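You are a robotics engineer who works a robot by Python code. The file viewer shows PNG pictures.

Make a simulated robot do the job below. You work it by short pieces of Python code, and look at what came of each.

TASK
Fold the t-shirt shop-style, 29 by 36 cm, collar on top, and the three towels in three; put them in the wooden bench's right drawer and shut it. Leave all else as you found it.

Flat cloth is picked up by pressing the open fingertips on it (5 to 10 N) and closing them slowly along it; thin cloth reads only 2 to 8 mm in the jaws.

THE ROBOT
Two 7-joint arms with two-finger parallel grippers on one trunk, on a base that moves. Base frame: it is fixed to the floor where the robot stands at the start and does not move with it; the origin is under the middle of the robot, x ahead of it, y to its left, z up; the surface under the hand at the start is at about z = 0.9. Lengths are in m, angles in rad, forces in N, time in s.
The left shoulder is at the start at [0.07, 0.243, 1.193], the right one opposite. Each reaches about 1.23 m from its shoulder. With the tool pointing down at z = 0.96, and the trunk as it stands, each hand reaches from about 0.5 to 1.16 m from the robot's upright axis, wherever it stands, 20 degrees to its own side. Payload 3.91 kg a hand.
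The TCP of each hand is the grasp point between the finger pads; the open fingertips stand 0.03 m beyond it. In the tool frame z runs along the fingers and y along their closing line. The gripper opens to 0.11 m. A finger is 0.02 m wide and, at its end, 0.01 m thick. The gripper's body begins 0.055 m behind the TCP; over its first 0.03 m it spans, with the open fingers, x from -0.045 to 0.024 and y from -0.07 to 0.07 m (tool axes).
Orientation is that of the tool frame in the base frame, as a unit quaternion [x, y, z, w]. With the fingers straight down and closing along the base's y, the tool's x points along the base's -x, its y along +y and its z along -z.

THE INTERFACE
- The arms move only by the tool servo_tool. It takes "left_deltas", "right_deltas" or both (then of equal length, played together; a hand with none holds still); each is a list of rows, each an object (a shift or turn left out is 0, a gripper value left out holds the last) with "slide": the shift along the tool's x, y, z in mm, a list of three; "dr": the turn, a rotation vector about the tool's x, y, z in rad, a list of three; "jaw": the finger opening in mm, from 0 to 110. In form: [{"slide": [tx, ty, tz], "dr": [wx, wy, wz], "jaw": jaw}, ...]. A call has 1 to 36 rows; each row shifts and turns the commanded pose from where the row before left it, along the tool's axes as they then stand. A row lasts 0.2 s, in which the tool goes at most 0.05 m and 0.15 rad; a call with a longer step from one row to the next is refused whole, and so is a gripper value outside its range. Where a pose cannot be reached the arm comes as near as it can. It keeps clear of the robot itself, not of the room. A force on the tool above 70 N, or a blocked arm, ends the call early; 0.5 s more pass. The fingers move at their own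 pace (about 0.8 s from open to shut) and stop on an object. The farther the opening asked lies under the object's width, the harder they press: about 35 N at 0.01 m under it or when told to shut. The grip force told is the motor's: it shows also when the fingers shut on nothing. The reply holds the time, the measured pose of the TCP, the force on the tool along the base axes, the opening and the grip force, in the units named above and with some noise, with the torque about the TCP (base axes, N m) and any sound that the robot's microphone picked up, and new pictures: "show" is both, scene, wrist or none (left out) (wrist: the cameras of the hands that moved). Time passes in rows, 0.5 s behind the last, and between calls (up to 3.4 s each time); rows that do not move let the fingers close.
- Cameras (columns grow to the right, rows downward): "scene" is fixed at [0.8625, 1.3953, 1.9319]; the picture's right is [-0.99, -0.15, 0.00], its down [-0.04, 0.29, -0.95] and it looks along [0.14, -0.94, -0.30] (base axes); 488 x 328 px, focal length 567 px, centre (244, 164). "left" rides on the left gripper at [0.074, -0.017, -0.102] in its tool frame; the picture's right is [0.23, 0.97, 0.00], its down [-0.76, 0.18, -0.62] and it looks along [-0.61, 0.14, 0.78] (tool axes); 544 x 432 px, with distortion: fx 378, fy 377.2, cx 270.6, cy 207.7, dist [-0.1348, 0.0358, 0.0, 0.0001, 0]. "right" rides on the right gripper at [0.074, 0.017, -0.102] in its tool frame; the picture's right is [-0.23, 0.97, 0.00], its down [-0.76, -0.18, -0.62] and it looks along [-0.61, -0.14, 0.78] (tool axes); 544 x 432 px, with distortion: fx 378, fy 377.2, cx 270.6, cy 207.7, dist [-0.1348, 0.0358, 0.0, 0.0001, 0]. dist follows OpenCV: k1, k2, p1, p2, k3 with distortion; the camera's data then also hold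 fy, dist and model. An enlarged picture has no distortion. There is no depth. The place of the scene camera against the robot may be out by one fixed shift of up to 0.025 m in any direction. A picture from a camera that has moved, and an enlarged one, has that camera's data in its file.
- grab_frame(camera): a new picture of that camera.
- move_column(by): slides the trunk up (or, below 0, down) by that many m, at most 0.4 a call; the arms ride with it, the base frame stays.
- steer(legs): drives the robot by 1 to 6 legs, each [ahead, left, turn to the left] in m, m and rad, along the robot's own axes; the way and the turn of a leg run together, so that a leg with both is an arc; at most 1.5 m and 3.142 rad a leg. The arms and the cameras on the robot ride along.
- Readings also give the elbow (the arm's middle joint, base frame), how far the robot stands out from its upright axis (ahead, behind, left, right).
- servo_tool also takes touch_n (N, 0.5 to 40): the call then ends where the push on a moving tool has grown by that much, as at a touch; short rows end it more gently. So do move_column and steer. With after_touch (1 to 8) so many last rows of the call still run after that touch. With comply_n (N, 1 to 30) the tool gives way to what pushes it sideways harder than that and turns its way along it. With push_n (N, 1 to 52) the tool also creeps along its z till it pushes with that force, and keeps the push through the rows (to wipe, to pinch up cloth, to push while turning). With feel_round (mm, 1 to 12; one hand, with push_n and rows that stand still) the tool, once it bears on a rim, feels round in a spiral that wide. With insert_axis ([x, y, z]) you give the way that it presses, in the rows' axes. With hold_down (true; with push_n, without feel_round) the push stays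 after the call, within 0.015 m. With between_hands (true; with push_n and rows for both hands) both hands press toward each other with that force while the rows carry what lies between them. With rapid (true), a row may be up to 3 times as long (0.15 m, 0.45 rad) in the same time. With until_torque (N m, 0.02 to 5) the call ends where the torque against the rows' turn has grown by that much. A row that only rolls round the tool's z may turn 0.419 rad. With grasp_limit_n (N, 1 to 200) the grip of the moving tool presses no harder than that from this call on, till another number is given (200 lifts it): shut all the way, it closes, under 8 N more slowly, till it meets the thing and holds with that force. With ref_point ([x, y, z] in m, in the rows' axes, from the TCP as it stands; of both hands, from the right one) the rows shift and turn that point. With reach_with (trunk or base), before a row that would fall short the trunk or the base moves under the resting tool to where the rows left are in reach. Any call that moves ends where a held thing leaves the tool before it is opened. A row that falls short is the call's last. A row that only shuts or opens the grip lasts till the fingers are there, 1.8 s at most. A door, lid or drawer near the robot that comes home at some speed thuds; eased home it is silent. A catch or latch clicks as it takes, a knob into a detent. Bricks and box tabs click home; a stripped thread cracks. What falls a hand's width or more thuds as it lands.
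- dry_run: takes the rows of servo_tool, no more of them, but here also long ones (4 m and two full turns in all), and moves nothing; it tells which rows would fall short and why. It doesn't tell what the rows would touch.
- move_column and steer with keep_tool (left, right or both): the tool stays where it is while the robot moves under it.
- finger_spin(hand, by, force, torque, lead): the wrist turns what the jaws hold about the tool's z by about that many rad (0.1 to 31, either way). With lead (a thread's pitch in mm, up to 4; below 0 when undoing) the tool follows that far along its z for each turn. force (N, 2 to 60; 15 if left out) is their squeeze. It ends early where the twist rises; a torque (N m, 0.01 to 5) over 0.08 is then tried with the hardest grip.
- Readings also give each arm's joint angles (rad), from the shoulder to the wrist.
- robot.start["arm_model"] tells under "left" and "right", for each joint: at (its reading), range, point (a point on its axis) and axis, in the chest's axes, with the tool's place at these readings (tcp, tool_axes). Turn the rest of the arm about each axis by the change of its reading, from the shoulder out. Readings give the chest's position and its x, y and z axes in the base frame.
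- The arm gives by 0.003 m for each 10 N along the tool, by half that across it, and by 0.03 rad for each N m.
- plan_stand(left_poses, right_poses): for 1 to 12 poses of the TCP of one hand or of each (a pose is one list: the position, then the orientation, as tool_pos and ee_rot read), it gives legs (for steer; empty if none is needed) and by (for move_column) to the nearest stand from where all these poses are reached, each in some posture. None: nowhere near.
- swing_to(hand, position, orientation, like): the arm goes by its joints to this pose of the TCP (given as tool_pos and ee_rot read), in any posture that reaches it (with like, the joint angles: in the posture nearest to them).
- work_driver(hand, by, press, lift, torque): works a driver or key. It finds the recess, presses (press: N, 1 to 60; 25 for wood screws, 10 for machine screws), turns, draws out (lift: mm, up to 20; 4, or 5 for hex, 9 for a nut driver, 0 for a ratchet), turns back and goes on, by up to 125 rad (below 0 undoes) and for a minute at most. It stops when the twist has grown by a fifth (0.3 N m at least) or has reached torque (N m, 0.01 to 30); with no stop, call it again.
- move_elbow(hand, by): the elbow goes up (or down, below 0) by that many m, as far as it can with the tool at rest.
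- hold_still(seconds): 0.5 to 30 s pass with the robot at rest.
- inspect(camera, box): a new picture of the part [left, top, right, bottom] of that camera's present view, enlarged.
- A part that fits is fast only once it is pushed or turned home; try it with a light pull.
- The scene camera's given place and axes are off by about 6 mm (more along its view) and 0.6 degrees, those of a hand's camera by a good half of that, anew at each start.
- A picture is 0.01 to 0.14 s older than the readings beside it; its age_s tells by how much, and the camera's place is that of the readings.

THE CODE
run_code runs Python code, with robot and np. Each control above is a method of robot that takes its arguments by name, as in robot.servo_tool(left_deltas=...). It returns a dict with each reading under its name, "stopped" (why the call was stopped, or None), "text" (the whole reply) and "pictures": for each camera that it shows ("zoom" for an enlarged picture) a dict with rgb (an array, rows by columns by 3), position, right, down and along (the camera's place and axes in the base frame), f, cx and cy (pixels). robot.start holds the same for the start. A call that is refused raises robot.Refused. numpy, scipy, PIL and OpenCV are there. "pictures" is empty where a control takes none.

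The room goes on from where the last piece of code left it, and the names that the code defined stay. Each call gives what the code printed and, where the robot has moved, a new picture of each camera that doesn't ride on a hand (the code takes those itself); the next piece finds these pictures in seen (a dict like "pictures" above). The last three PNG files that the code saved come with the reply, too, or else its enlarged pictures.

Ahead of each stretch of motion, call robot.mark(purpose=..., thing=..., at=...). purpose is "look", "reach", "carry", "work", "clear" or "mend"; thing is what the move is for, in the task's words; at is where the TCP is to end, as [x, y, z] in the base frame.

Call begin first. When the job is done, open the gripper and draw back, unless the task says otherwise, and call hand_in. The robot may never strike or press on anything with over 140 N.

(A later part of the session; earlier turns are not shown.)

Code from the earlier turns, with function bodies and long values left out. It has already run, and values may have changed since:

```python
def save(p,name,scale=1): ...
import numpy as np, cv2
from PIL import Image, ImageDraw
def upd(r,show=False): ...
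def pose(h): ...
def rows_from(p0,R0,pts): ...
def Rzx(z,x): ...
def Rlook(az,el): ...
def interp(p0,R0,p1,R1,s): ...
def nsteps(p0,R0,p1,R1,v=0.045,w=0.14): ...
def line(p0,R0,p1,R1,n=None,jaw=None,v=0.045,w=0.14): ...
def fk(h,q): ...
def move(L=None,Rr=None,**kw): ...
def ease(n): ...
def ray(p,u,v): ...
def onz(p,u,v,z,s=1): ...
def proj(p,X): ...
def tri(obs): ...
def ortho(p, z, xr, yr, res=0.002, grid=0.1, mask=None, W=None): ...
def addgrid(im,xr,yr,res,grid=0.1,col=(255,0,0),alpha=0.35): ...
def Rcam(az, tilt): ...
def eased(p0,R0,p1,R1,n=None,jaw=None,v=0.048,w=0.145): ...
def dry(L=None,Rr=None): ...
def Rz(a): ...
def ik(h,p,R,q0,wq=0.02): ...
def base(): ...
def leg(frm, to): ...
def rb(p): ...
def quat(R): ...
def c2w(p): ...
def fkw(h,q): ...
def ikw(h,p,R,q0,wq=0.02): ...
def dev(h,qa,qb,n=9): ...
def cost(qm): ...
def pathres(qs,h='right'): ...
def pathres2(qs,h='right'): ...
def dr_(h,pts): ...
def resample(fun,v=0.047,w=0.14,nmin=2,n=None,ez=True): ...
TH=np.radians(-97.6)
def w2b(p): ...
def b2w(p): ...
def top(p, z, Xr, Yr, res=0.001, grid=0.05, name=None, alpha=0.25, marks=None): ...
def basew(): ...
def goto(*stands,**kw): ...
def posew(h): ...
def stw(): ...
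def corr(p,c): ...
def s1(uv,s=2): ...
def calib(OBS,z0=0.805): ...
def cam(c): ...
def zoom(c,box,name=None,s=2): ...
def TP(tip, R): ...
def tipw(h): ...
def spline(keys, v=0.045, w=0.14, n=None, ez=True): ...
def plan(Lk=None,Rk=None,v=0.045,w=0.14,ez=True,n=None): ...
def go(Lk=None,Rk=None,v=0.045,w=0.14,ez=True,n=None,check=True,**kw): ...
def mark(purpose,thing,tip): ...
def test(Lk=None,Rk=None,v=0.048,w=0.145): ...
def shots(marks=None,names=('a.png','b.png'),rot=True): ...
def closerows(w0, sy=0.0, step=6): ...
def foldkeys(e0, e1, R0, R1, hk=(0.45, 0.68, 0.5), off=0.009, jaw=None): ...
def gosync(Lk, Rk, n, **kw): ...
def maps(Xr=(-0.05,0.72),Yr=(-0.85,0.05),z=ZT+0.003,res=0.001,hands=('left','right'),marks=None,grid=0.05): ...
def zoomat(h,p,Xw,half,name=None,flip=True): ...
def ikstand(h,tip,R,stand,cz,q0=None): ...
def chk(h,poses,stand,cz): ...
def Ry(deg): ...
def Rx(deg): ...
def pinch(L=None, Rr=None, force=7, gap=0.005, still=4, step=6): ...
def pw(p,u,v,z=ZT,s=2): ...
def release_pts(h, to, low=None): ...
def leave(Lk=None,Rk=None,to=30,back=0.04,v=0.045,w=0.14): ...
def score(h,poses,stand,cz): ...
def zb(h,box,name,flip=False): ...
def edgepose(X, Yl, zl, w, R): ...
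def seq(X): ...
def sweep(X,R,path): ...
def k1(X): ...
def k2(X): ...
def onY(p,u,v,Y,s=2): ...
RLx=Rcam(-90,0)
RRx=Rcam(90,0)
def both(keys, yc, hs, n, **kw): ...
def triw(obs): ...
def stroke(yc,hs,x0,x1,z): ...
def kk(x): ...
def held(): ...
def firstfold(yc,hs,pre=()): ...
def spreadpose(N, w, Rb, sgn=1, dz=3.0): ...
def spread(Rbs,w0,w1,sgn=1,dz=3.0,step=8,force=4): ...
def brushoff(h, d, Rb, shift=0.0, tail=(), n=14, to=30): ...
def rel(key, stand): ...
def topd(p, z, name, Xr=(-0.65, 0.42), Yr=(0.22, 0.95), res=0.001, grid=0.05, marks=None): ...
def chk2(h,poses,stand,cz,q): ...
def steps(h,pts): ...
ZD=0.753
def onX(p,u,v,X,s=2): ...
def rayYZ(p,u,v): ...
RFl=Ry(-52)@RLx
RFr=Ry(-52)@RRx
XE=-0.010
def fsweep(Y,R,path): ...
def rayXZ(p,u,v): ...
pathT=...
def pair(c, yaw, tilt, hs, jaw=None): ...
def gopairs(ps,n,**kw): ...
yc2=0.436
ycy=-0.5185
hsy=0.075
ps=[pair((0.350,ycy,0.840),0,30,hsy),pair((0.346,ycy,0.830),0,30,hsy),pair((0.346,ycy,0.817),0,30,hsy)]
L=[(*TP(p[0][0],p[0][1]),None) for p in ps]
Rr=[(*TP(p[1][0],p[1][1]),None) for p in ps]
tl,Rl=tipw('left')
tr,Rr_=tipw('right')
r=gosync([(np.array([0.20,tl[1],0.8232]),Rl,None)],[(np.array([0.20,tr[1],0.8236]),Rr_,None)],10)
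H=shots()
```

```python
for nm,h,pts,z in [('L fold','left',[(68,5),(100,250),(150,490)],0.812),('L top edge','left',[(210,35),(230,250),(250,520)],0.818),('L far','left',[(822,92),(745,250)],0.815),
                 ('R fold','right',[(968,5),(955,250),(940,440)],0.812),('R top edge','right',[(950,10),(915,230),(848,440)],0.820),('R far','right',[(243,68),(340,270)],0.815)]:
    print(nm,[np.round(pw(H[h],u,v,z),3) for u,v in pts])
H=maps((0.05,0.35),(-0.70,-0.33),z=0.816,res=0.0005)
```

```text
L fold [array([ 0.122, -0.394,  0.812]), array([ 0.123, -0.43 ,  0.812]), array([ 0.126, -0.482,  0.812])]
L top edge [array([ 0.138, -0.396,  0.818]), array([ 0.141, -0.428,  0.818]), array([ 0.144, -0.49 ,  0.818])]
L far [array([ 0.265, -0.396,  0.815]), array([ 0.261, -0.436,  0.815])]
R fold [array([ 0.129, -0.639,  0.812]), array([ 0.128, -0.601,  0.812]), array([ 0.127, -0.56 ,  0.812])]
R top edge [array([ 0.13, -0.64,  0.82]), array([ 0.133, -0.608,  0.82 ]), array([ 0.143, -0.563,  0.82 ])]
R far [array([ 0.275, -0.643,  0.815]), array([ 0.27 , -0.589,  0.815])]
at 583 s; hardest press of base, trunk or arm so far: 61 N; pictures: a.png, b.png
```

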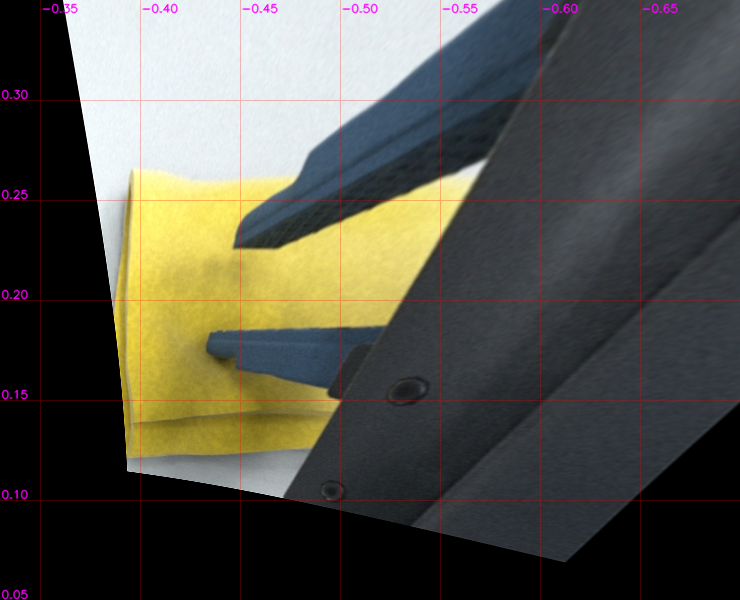

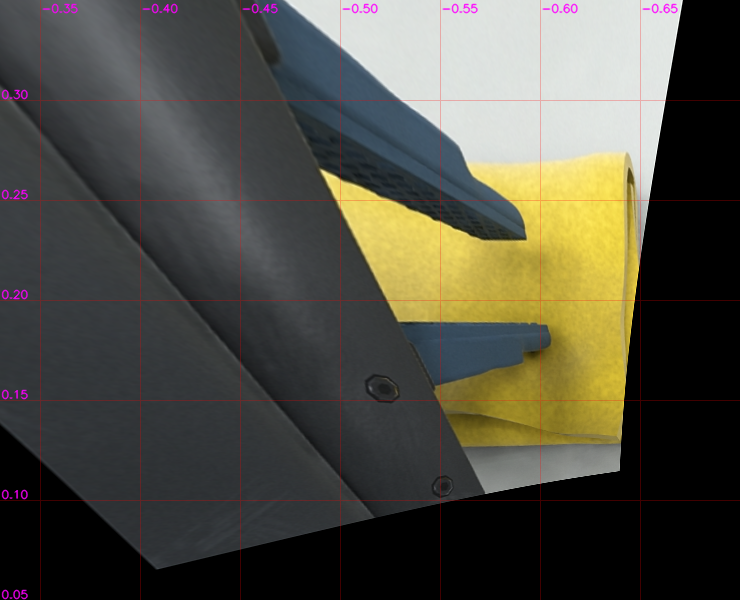

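```python
tl,Rl=tipw('left');tr,Rr_=tipw('right')
print(tl,tr)
r=gosync([(np.array([0.031,tl[1],0.8229]),Rl,None)],[(np.array([0.029,tr[1],0.8238]),Rr_,None)],11);print(r['stopped']);stw()
H=shots()
```

```text
[ 0.2    -0.4442  0.8227] [ 0.1997 -0.5931  0.8246]
None
L tip [ 0.032  -0.4453  0.8231] z [ 0.5   0.   -0.87] x [0. 1. 0.] F [0.9 0.2 2.2] w 0.0302 gf 0.0 q [ 1.66  0.46 -2.12  1.89  0.89 -1.15  0.28] el [-0.12 -0.01  1.26]
R tip [ 0.029  -0.5929  0.8239] z [ 0.5   0.   -0.87] x [ 0. -1.  0.] F [1.7 0.3 2.4] w 0.0299 gf 0.1 q [ 1.46  0.68 -1.85  1.9   0.83 -1.08 -0.25] el [-0.34 -1.    1.18]
t 585.8 base [-0.7472 -0.3697 -8.9129] chest z 1.2369
at 586 s; hardest press of base, trunk or arm so far: 61 N; pictures: scene, a.png, b.png
```

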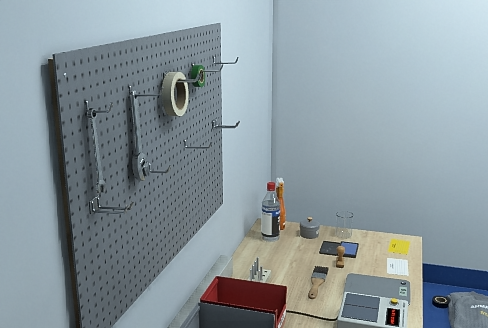

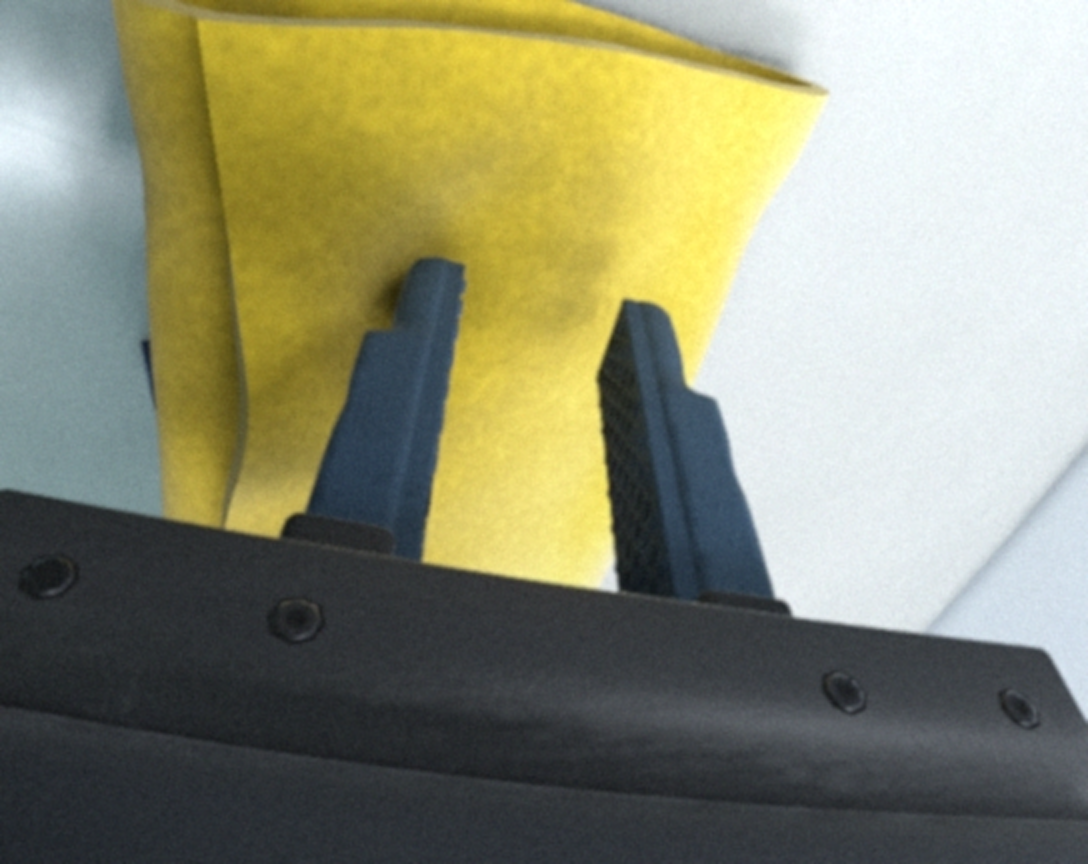

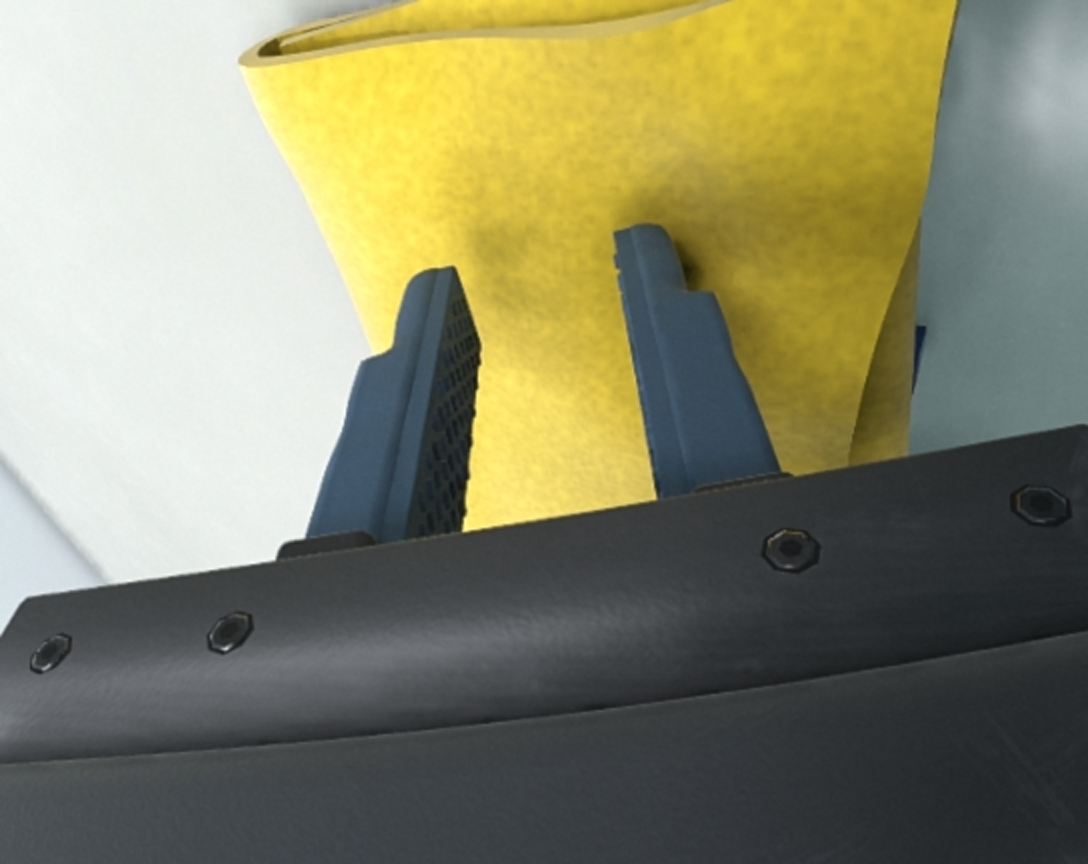

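```python
YL,YR=-0.518+0.087,-0.518-0.087
mark('reach','yellow towel',(-0.006,-0.518,0.81))
tl,Rl=tipw('left');tr,Rr_=tipw('right')
def keys(t,R,Y,RF,Rb):
    pre=edgepose(XE-0.066,Y,0.765,82,RF)
    return [(t+[0,0,0.02],R,30),(np.array([-0.005,(t[1]+Y)/2,0.882]),Ry(-41)@Rb,60),(pre+[-0.014,0,0.06],RF,82),(pre+[-0.008,0,0.02],RF,82),(pre,RF,82)]
Lk=keys(tl,Rl,YL,RFl,RLx);Rk=keys(tr,Rr_,YR,RFr,RRx)
r=gosync(Lk,Rk,16);print(r['stopped']);stw()
H=shots()
```

```text
None
L tip [-0.0512 -0.4314  0.7969] z [ 0.78  0.   -0.62] x [-0.01  1.   -0.01] F [ 0.4  0.2 -0.2] w 0.0821 gf 0.1 q [ 1.54  0.44 -2.19  2.09  0.35 -1.5   0.62] el [-0.12 -0.02  1.2 ]
R tip [-0.0492 -0.6037  0.7961] z [ 0.79 -0.   -0.62] x [-0. -1. -0.] F [0.8 0.  0.2] w 0.0821 gf 0.1 q [ 1.29  0.8  -1.9   2.12  0.13 -1.14  0.1 ] el [-0.4  -1.04  1.12]
t 590.3 base [-0.7472 -0.3697 -8.9129] chest z 1.2366
at 590 s; hardest press of base, trunk or arm so far: 61 N; pictures: scene, a.png, b.png
```

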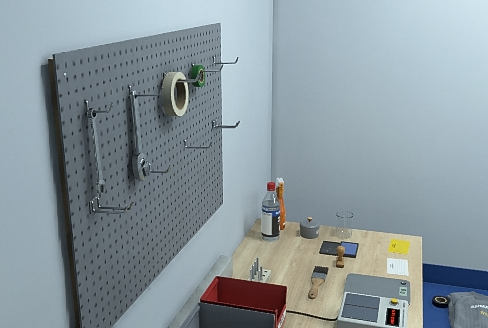

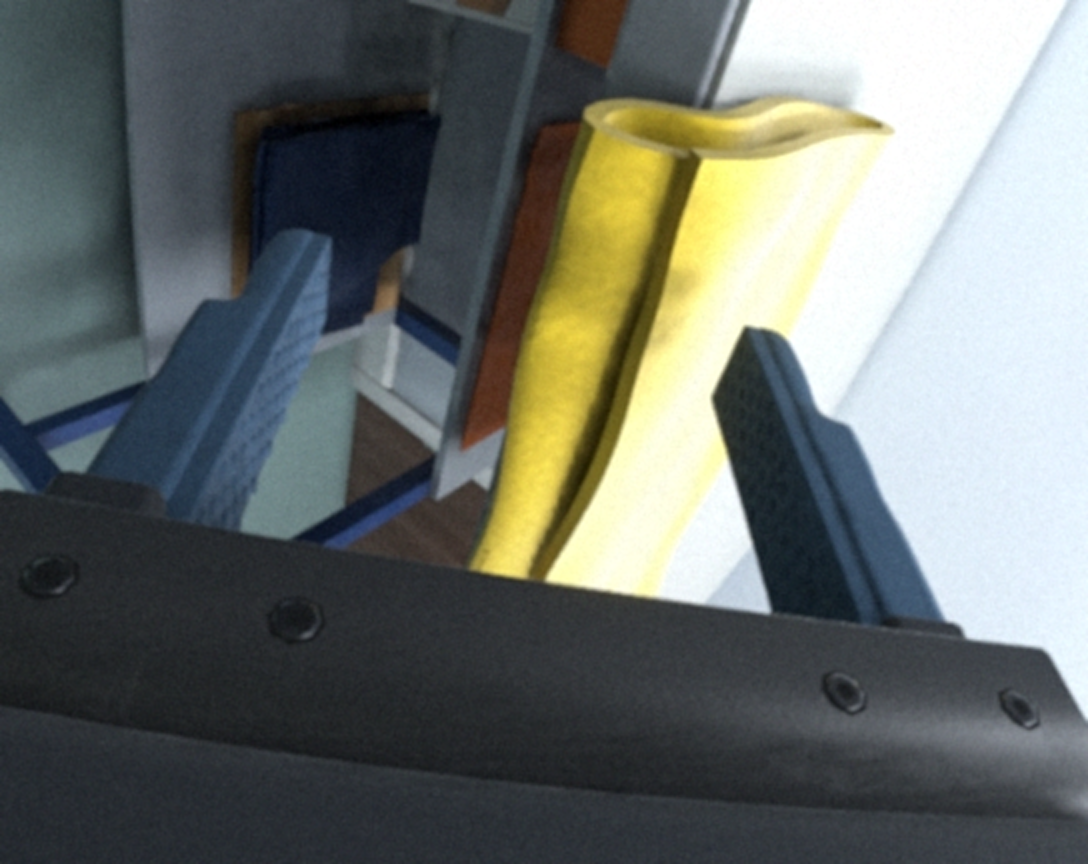

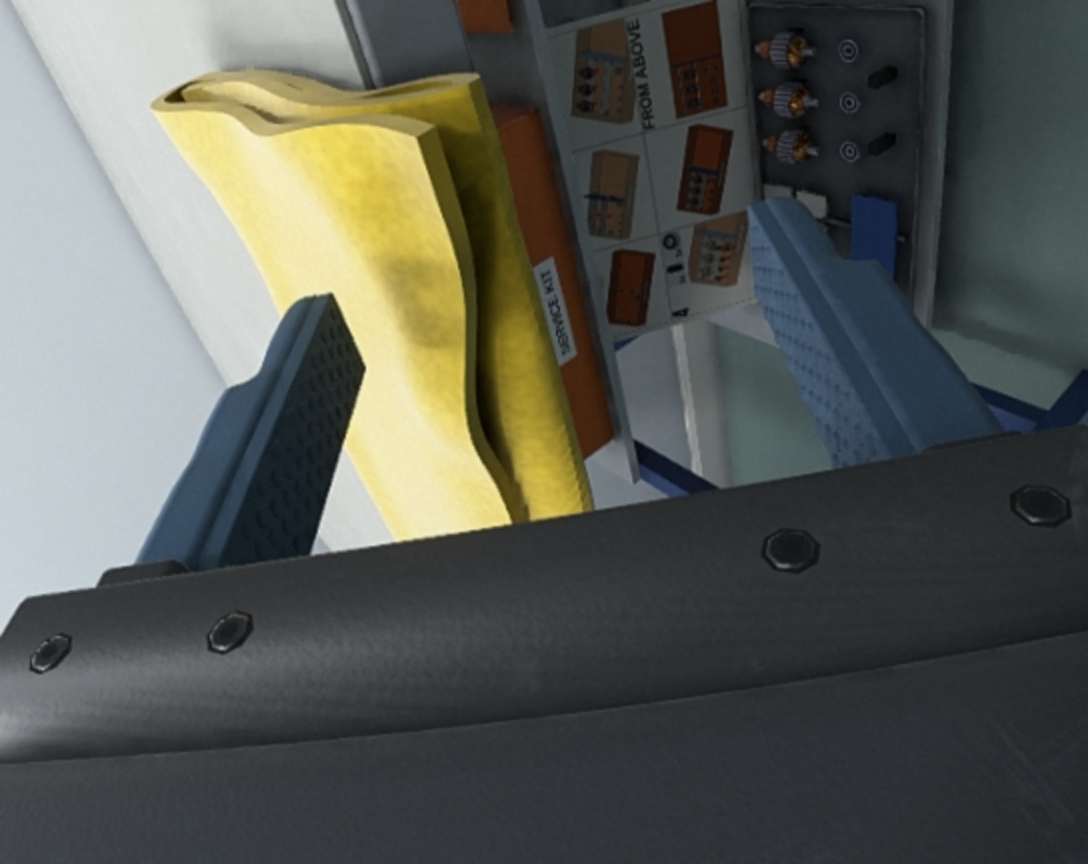

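```python
print('L fold',onY(H['left'],588,112,-0.393),'top',onY(H['left'],695,155,-0.396),'far',onY(H['left'],890,130,-0.396))
print('R fold',onY(H['right'],480,78,-0.641),'top',onY(H['right'],428,128,-0.641),'far',onY(H['right'],152,105,-0.644))
for d,z,w,j in pathT:
    lo=np.array([XE-d,z]);up=lo+w/1000*np.array([0.616,0.788]);print(lo.round(4),up.round(4),j)
for nm,h,pts in [('Lf','left',[(560,220),(525,340),(478,560)]),('Lt','left',[(660,250),(625,380),(545,570)]),('Rf','right',[(520,220),(560,380),(590,500)]),('Rt','right',[(468,270),(470,400),(515,510)])]:
    print(nm,[np.round(pw(H[h],u,v,0.795 if nm[1]=='f' else 0.812),3) for u,v in pts])
```

```text
L fold [-0.043  -0.393   0.7903] top [-0.0289 -0.396   0.8072] far [ 0.082  -0.396   0.8178]
R fold [-0.0215 -0.641   0.7821] top [-0.0387 -0.641   0.8054] far [ 0.1051 -0.644   0.8242]
[-0.062  0.766] [-0.0127  0.829 ] 78
[-0.045  0.768] [0.0018 0.8279] 74
[-0.027  0.772] [0.0167 0.8279] 68
[-0.0175  0.779 ] [0.0213 0.8286] 60
[-0.015  0.788] [0.0176 0.8298] 50
[-0.0135  0.797 ] [0.0124 0.8301] 39
[-0.012  0.803] [0.0077 0.8282] 28
[-0.0105  0.8055] [0.0031 0.8228] 18
[-0.0105  0.8055] [-0.0019  0.8165] 11
[-0.0105  0.8055] [-0.0043  0.8134] 0
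[-0.0105  0.8055] [-0.0043  0.8134] 0
[-0.0105  0.8055] [-0.0043  0.8134] 0
Lf [array([-0.05 , -0.411,  0.795]), array([-0.051, -0.439,  0.795]), array([-0.045, -0.514,  0.795])]
Lt [array([-0.041, -0.412,  0.812]), array([-0.034, -0.445,  0.812]), array([-0.038, -0.507,  0.812])]
Rf [array([-0.044, -0.619,  0.795]), array([-0.042, -0.579,  0.795]), array([-0.041, -0.539,  0.795])]
Rt [array([-0.05 , -0.618,  0.812]), array([-0.029, -0.578,  0.812]), array([-0.032, -0.543,  0.812])]
at 590 s; hardest press of base, trunk or arm so far: 61 N; pictures: none, as the robot has not moved
```

```python
pathY=[(0.054,0.763,84,82),(0.035,0.764,81,78),(0.017,0.769,75,71),(0.0075,0.778,64,61)]+pathT[4:]
L=fsweep(YL,RFl,pathY);Rr=fsweep(YR,RFr,pathY)
print(dry(L,Rr)['text'])
r=move(L,Rr);print(r['stopped']);stw()
H=shots()
```

```text
every row is in reach
None
L tip [-0.0075 -0.4311  0.8105] z [ 0.79  0.   -0.61] x [0. 1. 0.] F [1.1 0.2 2.8] w 0.0094 gf 33.8 q [ 1.56  0.46 -2.18  2.04  0.36 -1.44  0.57] el [-0.12 -0.01  1.21]
R tip [-0.0075 -0.6043  0.8118] z [ 0.8  -0.01 -0.61] x [-0. -1.  0.] F [1.8 0.1 4.6] w 0.0097 gf 31.9 q [ 1.33  0.77 -1.88  2.05  0.17 -1.11  0.07] el [-0.38 -1.03  1.13]
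t 593.3 base [-0.7472 -0.3697 -8.9129] chest z 1.2375
at 593 s; hardest press of base, trunk or arm so far: 61 N; pictures: scene, a.png, b.png
```

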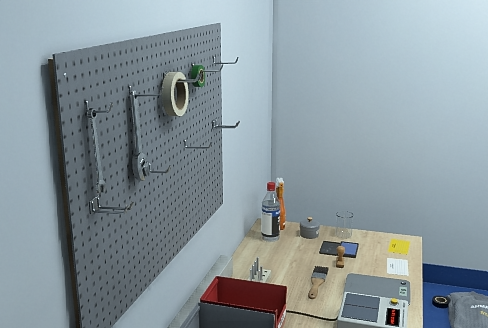

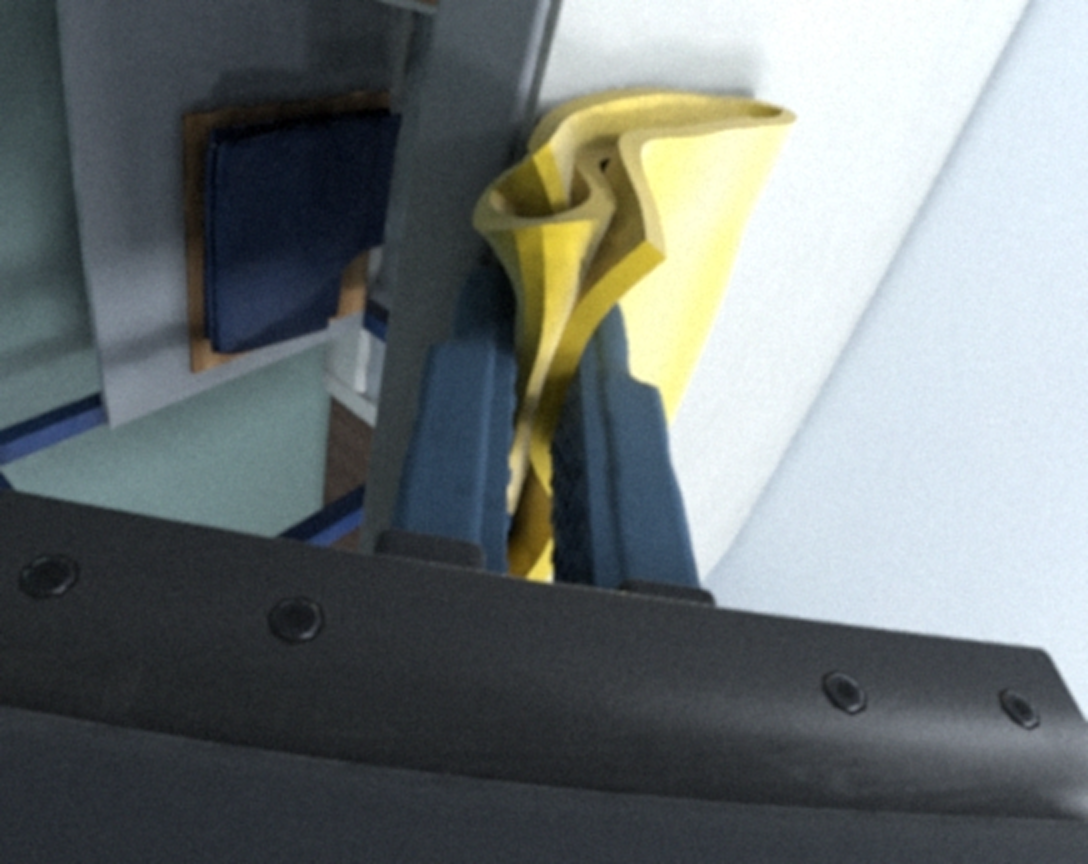

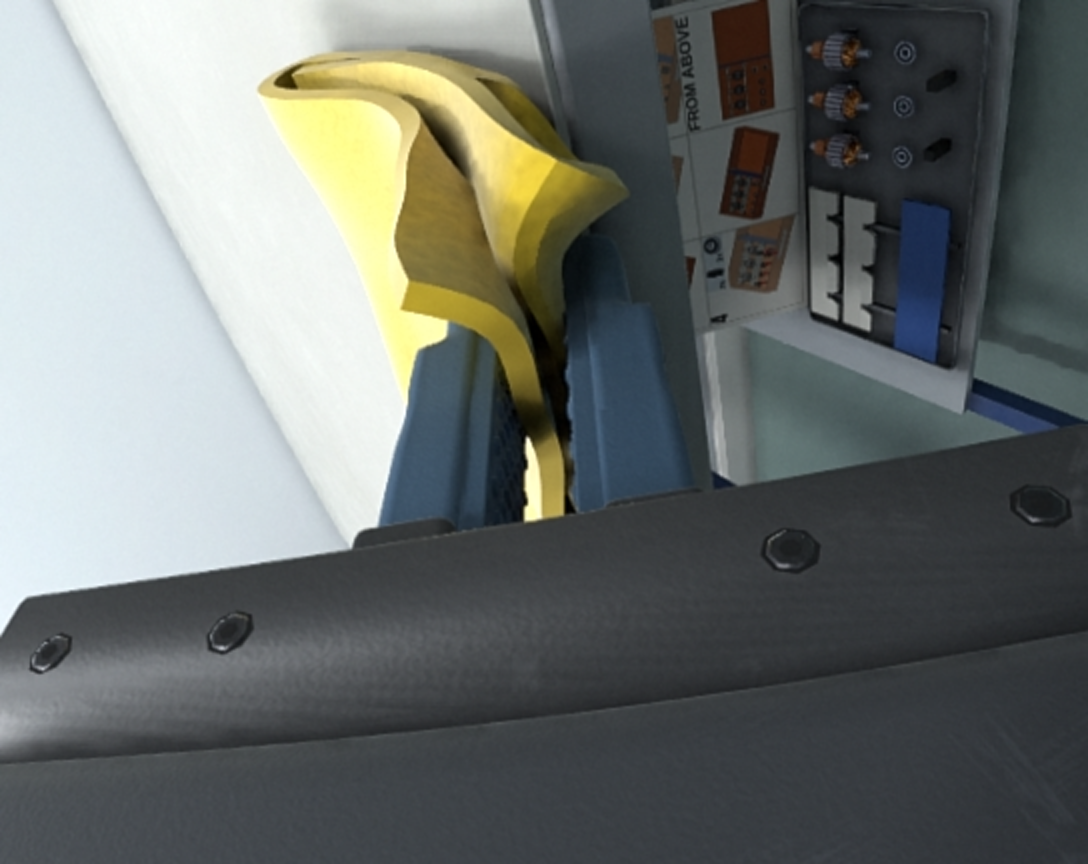

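```python
hst=0.0866
qL=np.array([1.70,0.67,-1.9,1.66,1.47,-0.53,-1.34]);qR=np.array([1.68,0.38,-1.86,1.82,1.0,-1.82,0.69])
for st in [(-0.85,-0.2,45),(-0.93,-0.22,45),(-0.98,-0.22,48),(-0.98,-0.16,40)]:
    print(st)
    P=[pair((-0.42,yc2,0.98),0,45,hst),pair((-0.392,yc2,0.855),0,38,hst),pair((-0.472,yc2,0.79),0,25,hst),pair((-0.50,yc2,0.93),0,25,hst)]
    chk2('left',[p[0][:2] for p in P],st,1.237,qL);chk2('right',[p[1][:2] for p in P],st,1.237,qR)
    print('  rel',np.round(rel(P[0][0],st)[0],3),np.round(rel(P[0][1],st)[0],3))
print([l for l in r['text'].split('\n') if 'stands out' in l or 'behind' in l])
```

```text
(-0.85, -0.2, 45)
   l [-0.42   0.523  0.98 ] q [ 1.71  1.01 -1.95  1.97  1.32 -0.54 -1.27] err 0.000 el [-1.07  0.55  1.27] margin j4 0.55
   l [-0.392  0.523  0.855] q [ 1.59  0.88 -1.99  1.83  1.24 -0.53 -1.23] err 0.000 el [-1.    0.55  1.23] margin j3 0.57
   l [-0.472  0.523  0.79 ] q [ 1.59  0.91 -2.08  1.86  1.3  -0.67 -1.3 ] err 0.000 el [-1.02  0.55  1.23] margin j3 0.48
   l [-0.5    0.523  0.93 ] q [ 1.76  1.03 -2.02  1.99  1.45 -0.84 -1.37] err 0.000 el [-1.09  0.54  1.28] margin j4 0.52
   r [-0.42   0.349  0.98 ] q [ 1.62  0.16 -1.81  1.88  1.07 -1.96  0.9 ] err 0.000 el [-0.22  0.02  1.26] margin j6 0.04
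   r [-0.392  0.349  0.855] q [ 1.49  0.21 -1.88  1.81  0.98 -1.78  0.87] err 0.000 el [-0.21 -0.01  1.19] margin j6 0.23
   r [-0.472  0.349  0.79 ] q [ 1.37  0.17 -1.83  1.78  1.03 -1.67  0.91] err 0.000 el [-0.23  0.    1.13] margin j6 0.34
   r [-0.5    0.349  0.93 ] q [ 1.49  0.16 -1.7   1.88  1.2  -1.81  0.94] err 0.000 el [-0.23  0.02  1.2 ] margin j6 0.19
  rel [ 0.09  -0.292  0.98 ] [-0.05  -0.394  0.98 ]
(-0.93, -0.22, 45)
   l [-0.42   0.523  0.98 ] q [ 1.7   0.86 -1.94  1.8   1.4  -0.52 -1.31] err 0.000 el [-1.07  0.53  1.28] margin j3 0.63
   l [-0.392  0.523  0.855] q [ 1.59  0.73 -1.99  1.65  1.38 -0.51 -1.32] err 0.000 el [-1.    0.53  1.23] margin j3 0.58
   l [-0.472  0.523  0.79 ] q [ 1.59  0.77 -2.07  1.69  1.42 -0.65 -1.36] err 0.000 el [-1.02  0.53  1.23] margin j3 0.49
   l [-0.5    0.523  0.93 ] q [ 1.76  0.88 -2.02  1.83  1.53 -0.81 -1.4 ] err 0.000 el [-1.08  0.53  1.29] margin j3 0.54
   r [-0.42   0.349  0.98 ] q [ 1.64  0.23 -1.84  1.81  1.02 -1.87  0.77] err 0.000 el [-0.28 -0.04  1.27] margin j6 0.14
   r [-0.392  0.349  0.855] q [ 1.51  0.27 -1.89  1.72  0.96 -1.69  0.75] err 0.000 el [-0.27 -0.05  1.2 ] margin j6 0.31
   r [-0.472  0.349  0.79 ] q [ 1.39  0.23 -1.83  1.71  1.03 -1.6   0.78] err 0.000 el [-0.28 -0.04  1.14] margin j6 0.41
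   r [-0.5    0.349  0.93 ] q [ 1.52  0.23 -1.72  1.81  1.18 -1.74  0.8 ] err 0.000 el [-0.28 -0.04  1.21] margin j6 0.27
  rel [ 0.153 -0.344  0.98 ] [ 0.013 -0.446  0.98 ]
(-0.98, -0.22, 48)
   l [-0.42   0.523  0.98 ] q [ 1.68  0.7  -1.91  1.67  1.46 -0.52 -1.35] err 0.000 el [-1.07  0.52  1.28] margin j3 0.65
   l [-0.392  0.523  0.855] q [ 1.57  0.57 -1.96  1.51  1.47 -0.52 -1.39] err 0.000 el [-1.    0.51  1.23] margin j3 0.60
   l [-0.472  0.523  0.79 ] q [ 1.57  0.61 -2.05  1.56  1.5  -0.66 -1.41] err 0.000 el [-1.02  0.52  1.23] margin j3 0.52
   l [-0.5    0.523  0.93 ] q [ 1.74  0.71 -2.    1.7   1.59 -0.8  -1.42] err 0.000 el [-1.08  0.52  1.3 ] margin j3 0.57
   r [-0.42   0.349  0.98 ] q [ 1.66  0.35 -1.86  1.81  1.   -1.83  0.72] err 0.000 el [-0.3  -0.05  1.28] margin j6 0.18
   r [-0.392  0.349  0.855] q [ 1.52  0.38 -1.9   1.71  0.95 -1.65  0.7 ] err 0.000 el [-0.3  -0.07  1.21] margin j6 0.36
   r [-0.472  0.349  0.79 ] q [ 1.41  0.35 -1.84  1.71  1.03 -1.56  0.73] err 0.000 el [-0.31 -0.06  1.15] margin j6 0.45
   r [-0.5    0.349  0.93 ] q [ 1.55  0.35 -1.74  1.82  1.18 -1.7   0.75] err 0.000 el [-0.3  -0.05  1.23] margin j6 0.31
  rel [ 0.181 -0.433  0.98 ] [ 0.036 -0.528  0.98 ]
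(-0.98, -0.16, 40)
   l [-0.42   0.523  0.98 ] q [ 1.68  0.89 -1.9   1.87  1.2  -0.58 -1.07] err 0.000 el [-1.07  0.6   1.27] margin j4 0.64
   l [-0.392  0.523  0.855] q [ 1.56  0.76 -1.95  1.72  1.19 -0.57 -1.09] err 0.000 el [-1.    0.6   1.22] margin j3 0.61
   l [-0.472  0.523  0.79 ] q [ 1.56  0.8  -2.03  1.76  1.28 -0.7  -1.16] err 0.000 el [-1.02  0.6   1.22] margin j3 0.53
   l [-0.5    0.523  0.93 ] q [ 1.73  0.9  -1.98  1.9   1.41 -0.85 -1.21] err 0.000 el [-1.08  0.6   1.28] margin j3 0.58
   r [-0.42   0.349  0.98 ] q [ 1.66  0.27 -1.85  1.87  0.99 -1.83  0.72] err 0.000 el [-0.31 -0.05  1.28] margin j6 0.18
   r [-0.392  0.349  0.855] q [ 1.52  0.3  -1.91  1.77  0.92 -1.65  0.7 ] err 0.000 el [-0.3  -0.07  1.21] margin j6 0.36
   r [-0.472  0.349  0.79 ] q [ 1.41  0.27 -1.86  1.77  1.01 -1.57  0.73] err 0.000 el [-0.31 -0.06  1.15] margin j6 0.44
   r [-0.5    0.349  0.93 ] q [ 1.54  0.27 -1.74  1.88  1.16 -1.71  0.75] err 0.000 el [-0.3  -0.05  1.22] margin j6 0.30
  rel [ 0.135 -0.343  0.98 ] [ 0.005 -0.457  0.98 ]
['stands out: [0.78, 0.27, 0.55, 0.68]']
at 593 s; hardest press of base, trunk or arm so far: 61 N; pictures: none, as the robot has not moved
```

```python
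print('start in W',b2w([0,0,0]),np.degrees(-TH))
Q3=(-0.94,-0.22,46)
endp=[rel(k,Q3) for k in pair((-0.42,yc2,0.985),0,42,hst)]
ce=(endp[0][0]+endp[1][0])/2;yawe=basew()[2]-Q3[2];print(ce,yawe)
c0=(tipw('left')[0]+tipw('right')[0])/2
ps=[pair((c0[0]-0.004,c0[1],0.86),0,52,hst)]
for s,z,t in [(0.15,0.935,49),(0.42,0.968,47),(0.72,0.978,44),(1,0.985,42)]:
    c=c0+(ce-c0)*s;c[2]=z;ps.append(pair(c,yawe*s,t,hst))
gopairs(ps,16,dryonly=True)
mark('carry','yellow towel',(-0.472,yc2,0.79))
r=gopairs(ps,16);print(r['stopped']);stw()
H=shots()
```

```text
start in W [-0.3885  0.1368  0.    ] 97.6
[ 0.0885 -0.4181  0.985 ] -54.91285411482005
16 every row is in reach
None
L tip [ 0.16   -0.3676  0.9838] z [ 0.38 -0.55 -0.74] x [ 0.82  0.58 -0.01] F [ 0.2 -0.8 -0.1] w 0.009 gf 33.3 q [ 1.84  0.77 -2.11  1.76  1.54 -0.47 -1.34] el [-0.19  0.14  1.33]
R tip [ 0.0183 -0.4672  0.9829] z [ 0.38 -0.54 -0.75] x [-0.82 -0.58  0.01] F [0.7 0.2 0. ] w 0.0094 gf 30.3 q [ 1.59  0.29 -1.75  1.8   1.   -1.89  0.7 ] el [-0.22 -0.82  1.24]
t 597.7 base [-0.7472 -0.3696 -8.9129] chest z 1.2388
at 598 s; hardest press of base, trunk or arm so far: 61 N; pictures: scene, a.png, b.png
```

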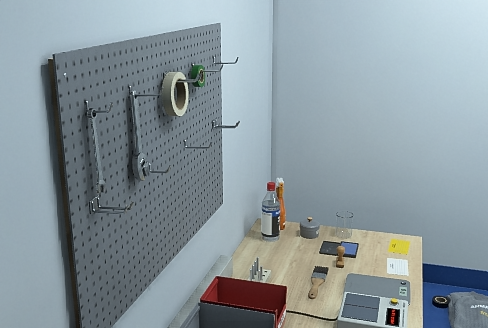

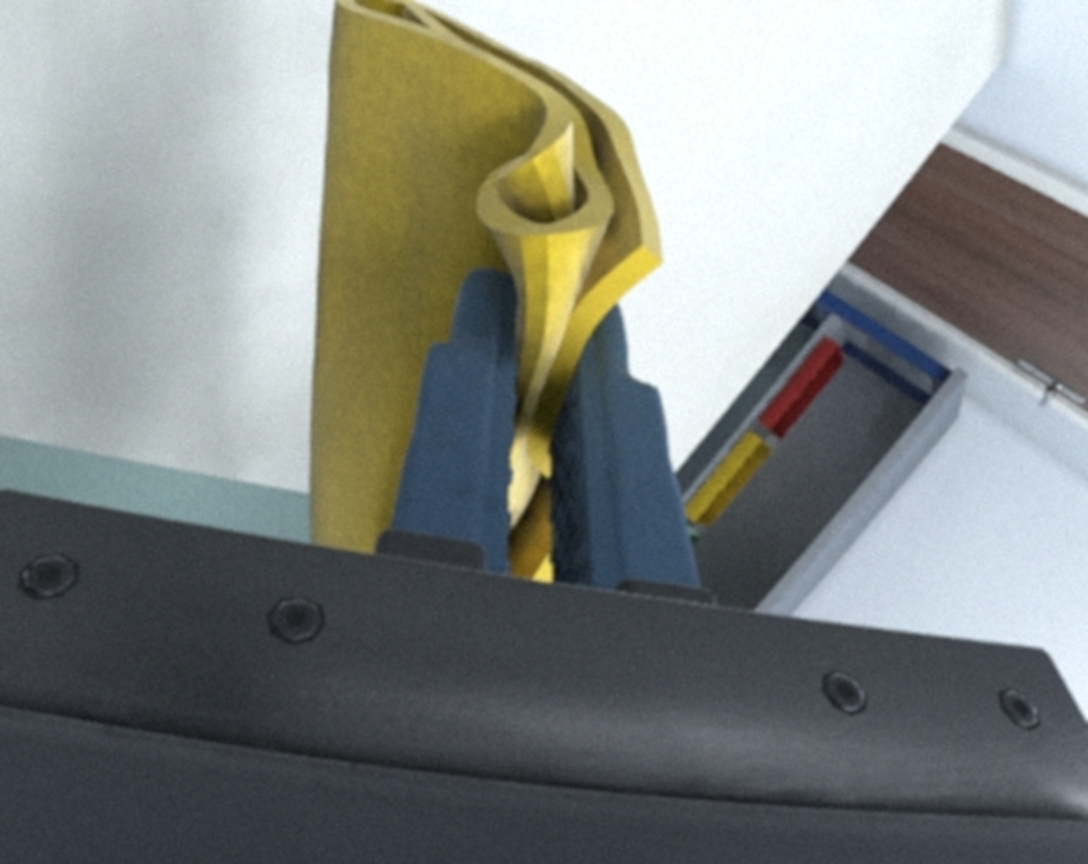

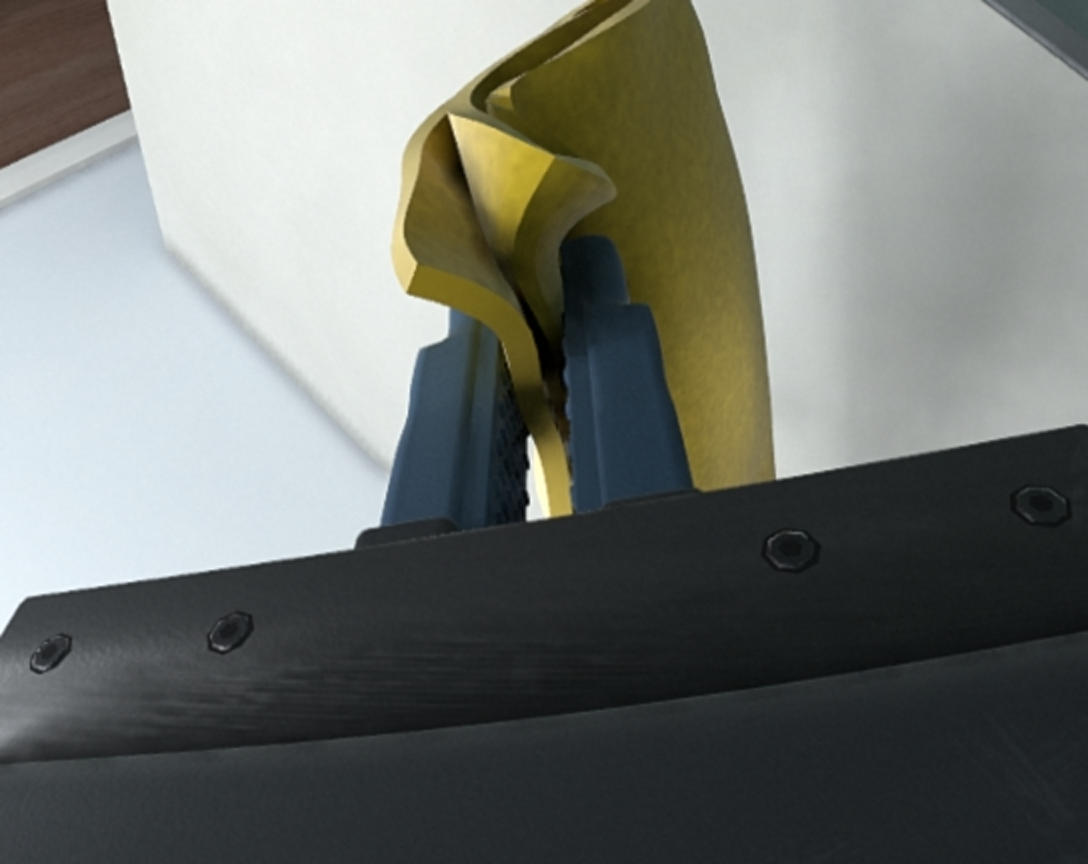

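```python
r=goto(Q3);print(r['stopped']);stw()
H=shots()
i1=topd(H['left'],ZD+0.005,None,(-0.65,-0.1),(0.22,0.8));i2=topd(H['right'],ZD+0.005,None,(-0.65,-0.1),(0.22,0.8))
Image.fromarray(np.hstack([i1,i2])).save('c.png')
```

```text
None
L tip [-0.4159  0.5239  0.9834] z [ 0.66 -0.01 -0.75] x [ 0.01  1.   -0.  ] F [ 0.4 -0.9 -0.1] w 0.009 gf 33.4 q [ 1.85  0.76 -2.11  1.76  1.54 -0.48 -1.34] el [-1.04  0.53  1.33]
R tip [-0.4168  0.3509  0.9813] z [ 0.66 -0.01 -0.75] x [-0.   -1.    0.01] F [ 0.6  0.9 -0.1] w 0.0094 gf 30.8 q [ 1.59  0.29 -1.75  1.8   1.   -1.89  0.7 ] el [-0.27 -0.05  1.24]
t 600.9 base [-0.941  -0.2163 45.5754] chest z 1.2388
at 602 s; hardest press of base, trunk or arm so far: 61 N; pictures: scene, a.png, b.png, c.png
```

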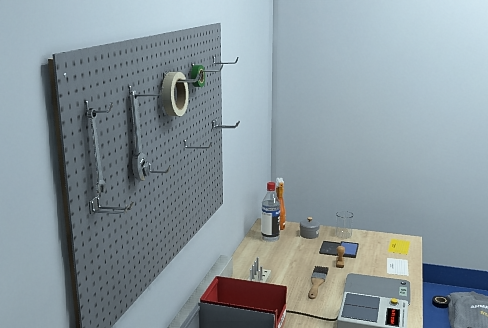

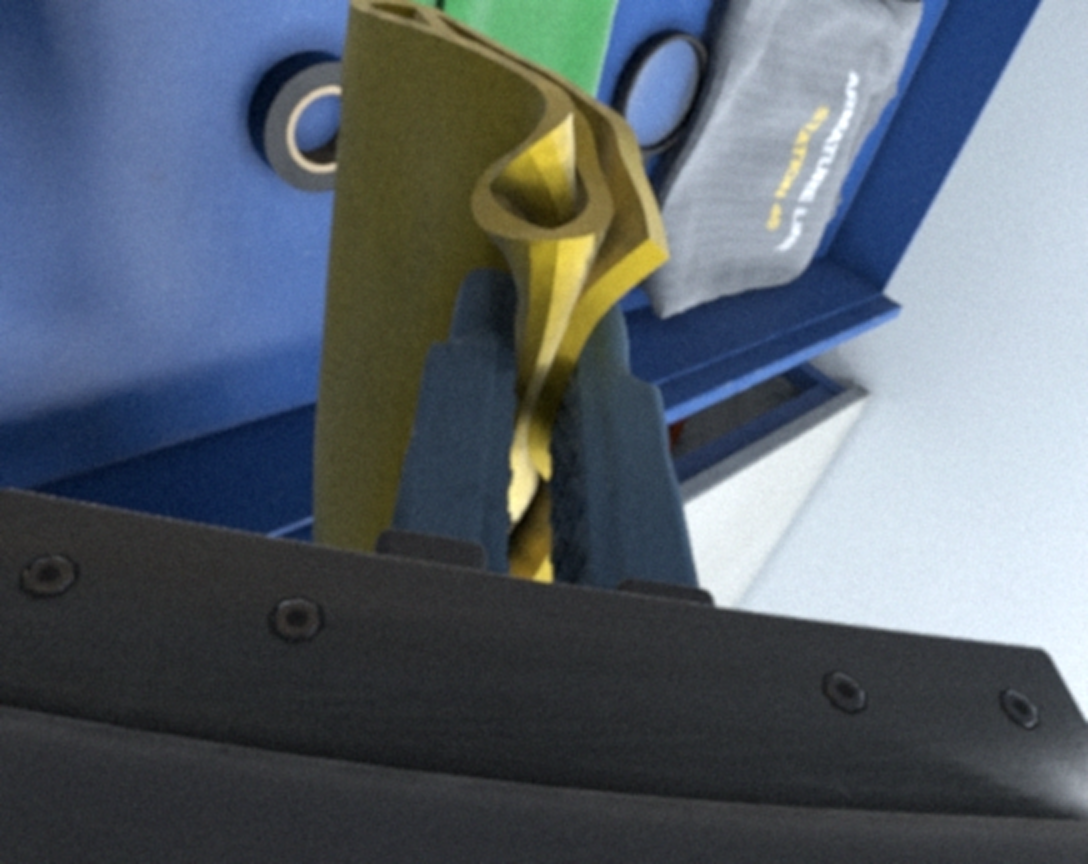

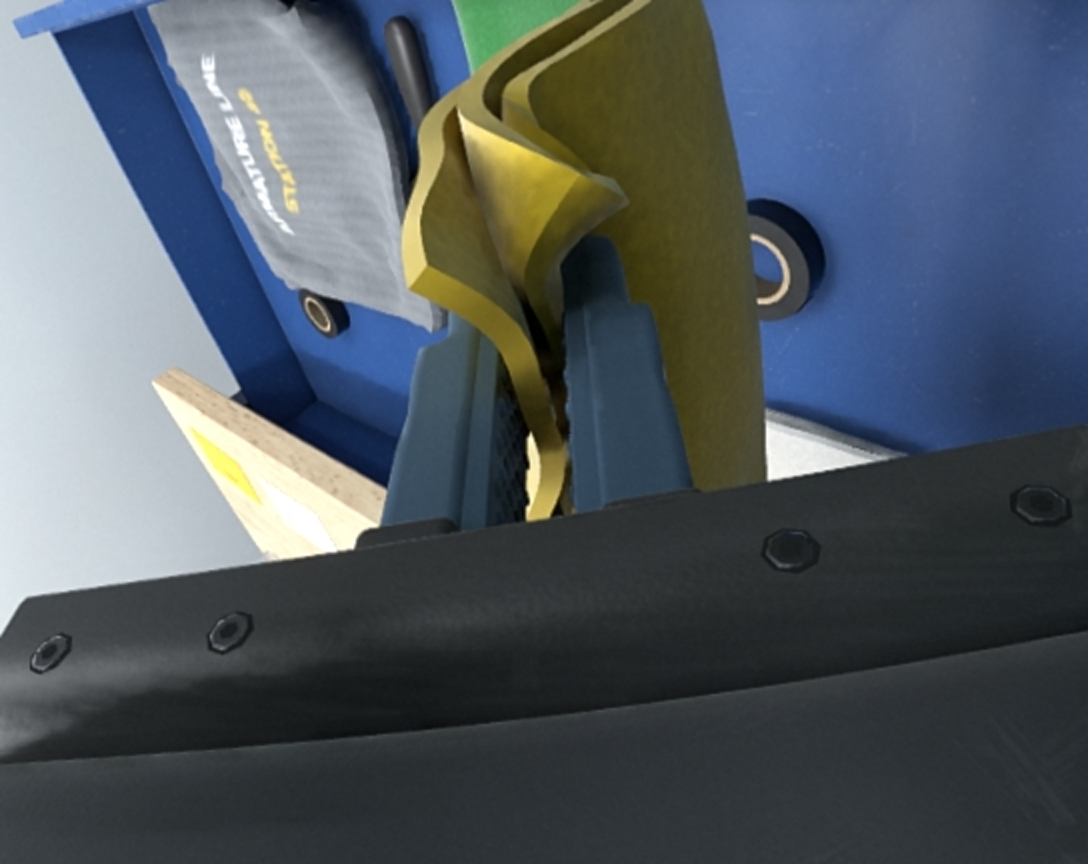

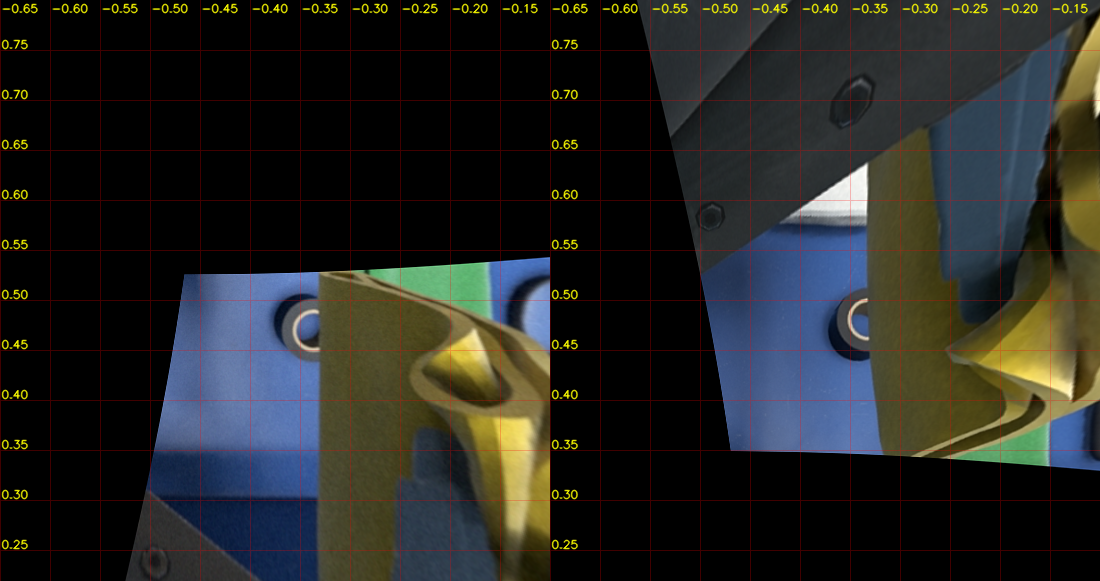

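```python
print('near side',onY(H['left'],354,8,0.561),'far side',onY(H['left'],430,2,0.561))
print('R near',onY(H['right'],650,2,0.314))
print('tape', pw(H['left'],262,120,0.773),pw(H['right'],810,262,0.773), pw(H['right'],823,262,0.755),pw(H['left'],249,112,0.755))
print('white front',[np.round(pw(H['right'],u,v,0.756),3) for u,v in [(770,409),(840,432),(905,452)]])
print('front panel foot',[np.round(pw(H['left'],u,v,0.753),3) for u,v in [(20,480),(160,440),(310,405)]])
```

```text
near side [-0.4171  0.561   0.9046] far side [-0.3891  0.561   0.895 ]
R near [-0.3959  0.314   0.9047]
tape [-0.3768  0.4827  0.773 ] [-0.3718  0.4615  0.773 ] [-0.37    0.4712  0.755 ] [-0.3745  0.4796  0.755 ]
white front [array([-0.336,  0.577,  0.756]), array([-0.381,  0.578,  0.756]), array([-0.419,  0.578,  0.756])]
front panel foot [array([-0.495,  0.307,  0.753]), array([-0.425,  0.305,  0.753]), array([-0.334,  0.297,  0.753])]
at 602 s; hardest press of base, trunk or arm so far: 61 N; pictures: none, as the robot has not moved
```

```python
yc3=0.438
ps=[pair((-0.410,yc3,0.91),0,41,hst),pair((-0.407,yc3,0.852),0,39,hst),pair((-0.418,yc3,0.834),0,36,hst),pair((-0.442,yc3,0.814),0,30,hst),pair((-0.463,yc3,0.800),0,26,hst)]
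r=gopairs(ps,18);print(r['stopped']);stw()
H=shots()
i1=topd(H['left'],ZD+0.012,None,(-0.65,-0.15),(0.22,0.75));i2=topd(H['right'],ZD+0.012,None,(-0.65,-0.15),(0.22,0.75))
Image.fromarray(np.hstack([i1,i2])).save('c.png')
```

```text
None
L tip [-0.4642  0.5247  0.8008] z [ 0.45 -0.   -0.9 ] x [-0.  1. -0.] F [ 0.7 -0.3  0. ] w 0.009 gf 32.6 q [ 1.67  0.7  -2.16  1.66  1.48 -0.58 -1.35] el [-1.    0.54  1.26]
R tip [-0.464   0.3518  0.8011] z [ 0.44 -0.   -0.9 ] x [-0. -1. -0.] F [0.5 0.9 0.1] w 0.0094 gf 30.4 q [ 1.46  0.26 -1.88  1.72  1.06 -1.57  0.78] el [-0.28 -0.04  1.17]
t 606.4 base [-0.9409 -0.2163 45.5754] chest z 1.2381
at 606 s; hardest press of base, trunk or arm so far: 61 N; pictures: scene, a.png, b.png, c.png
```

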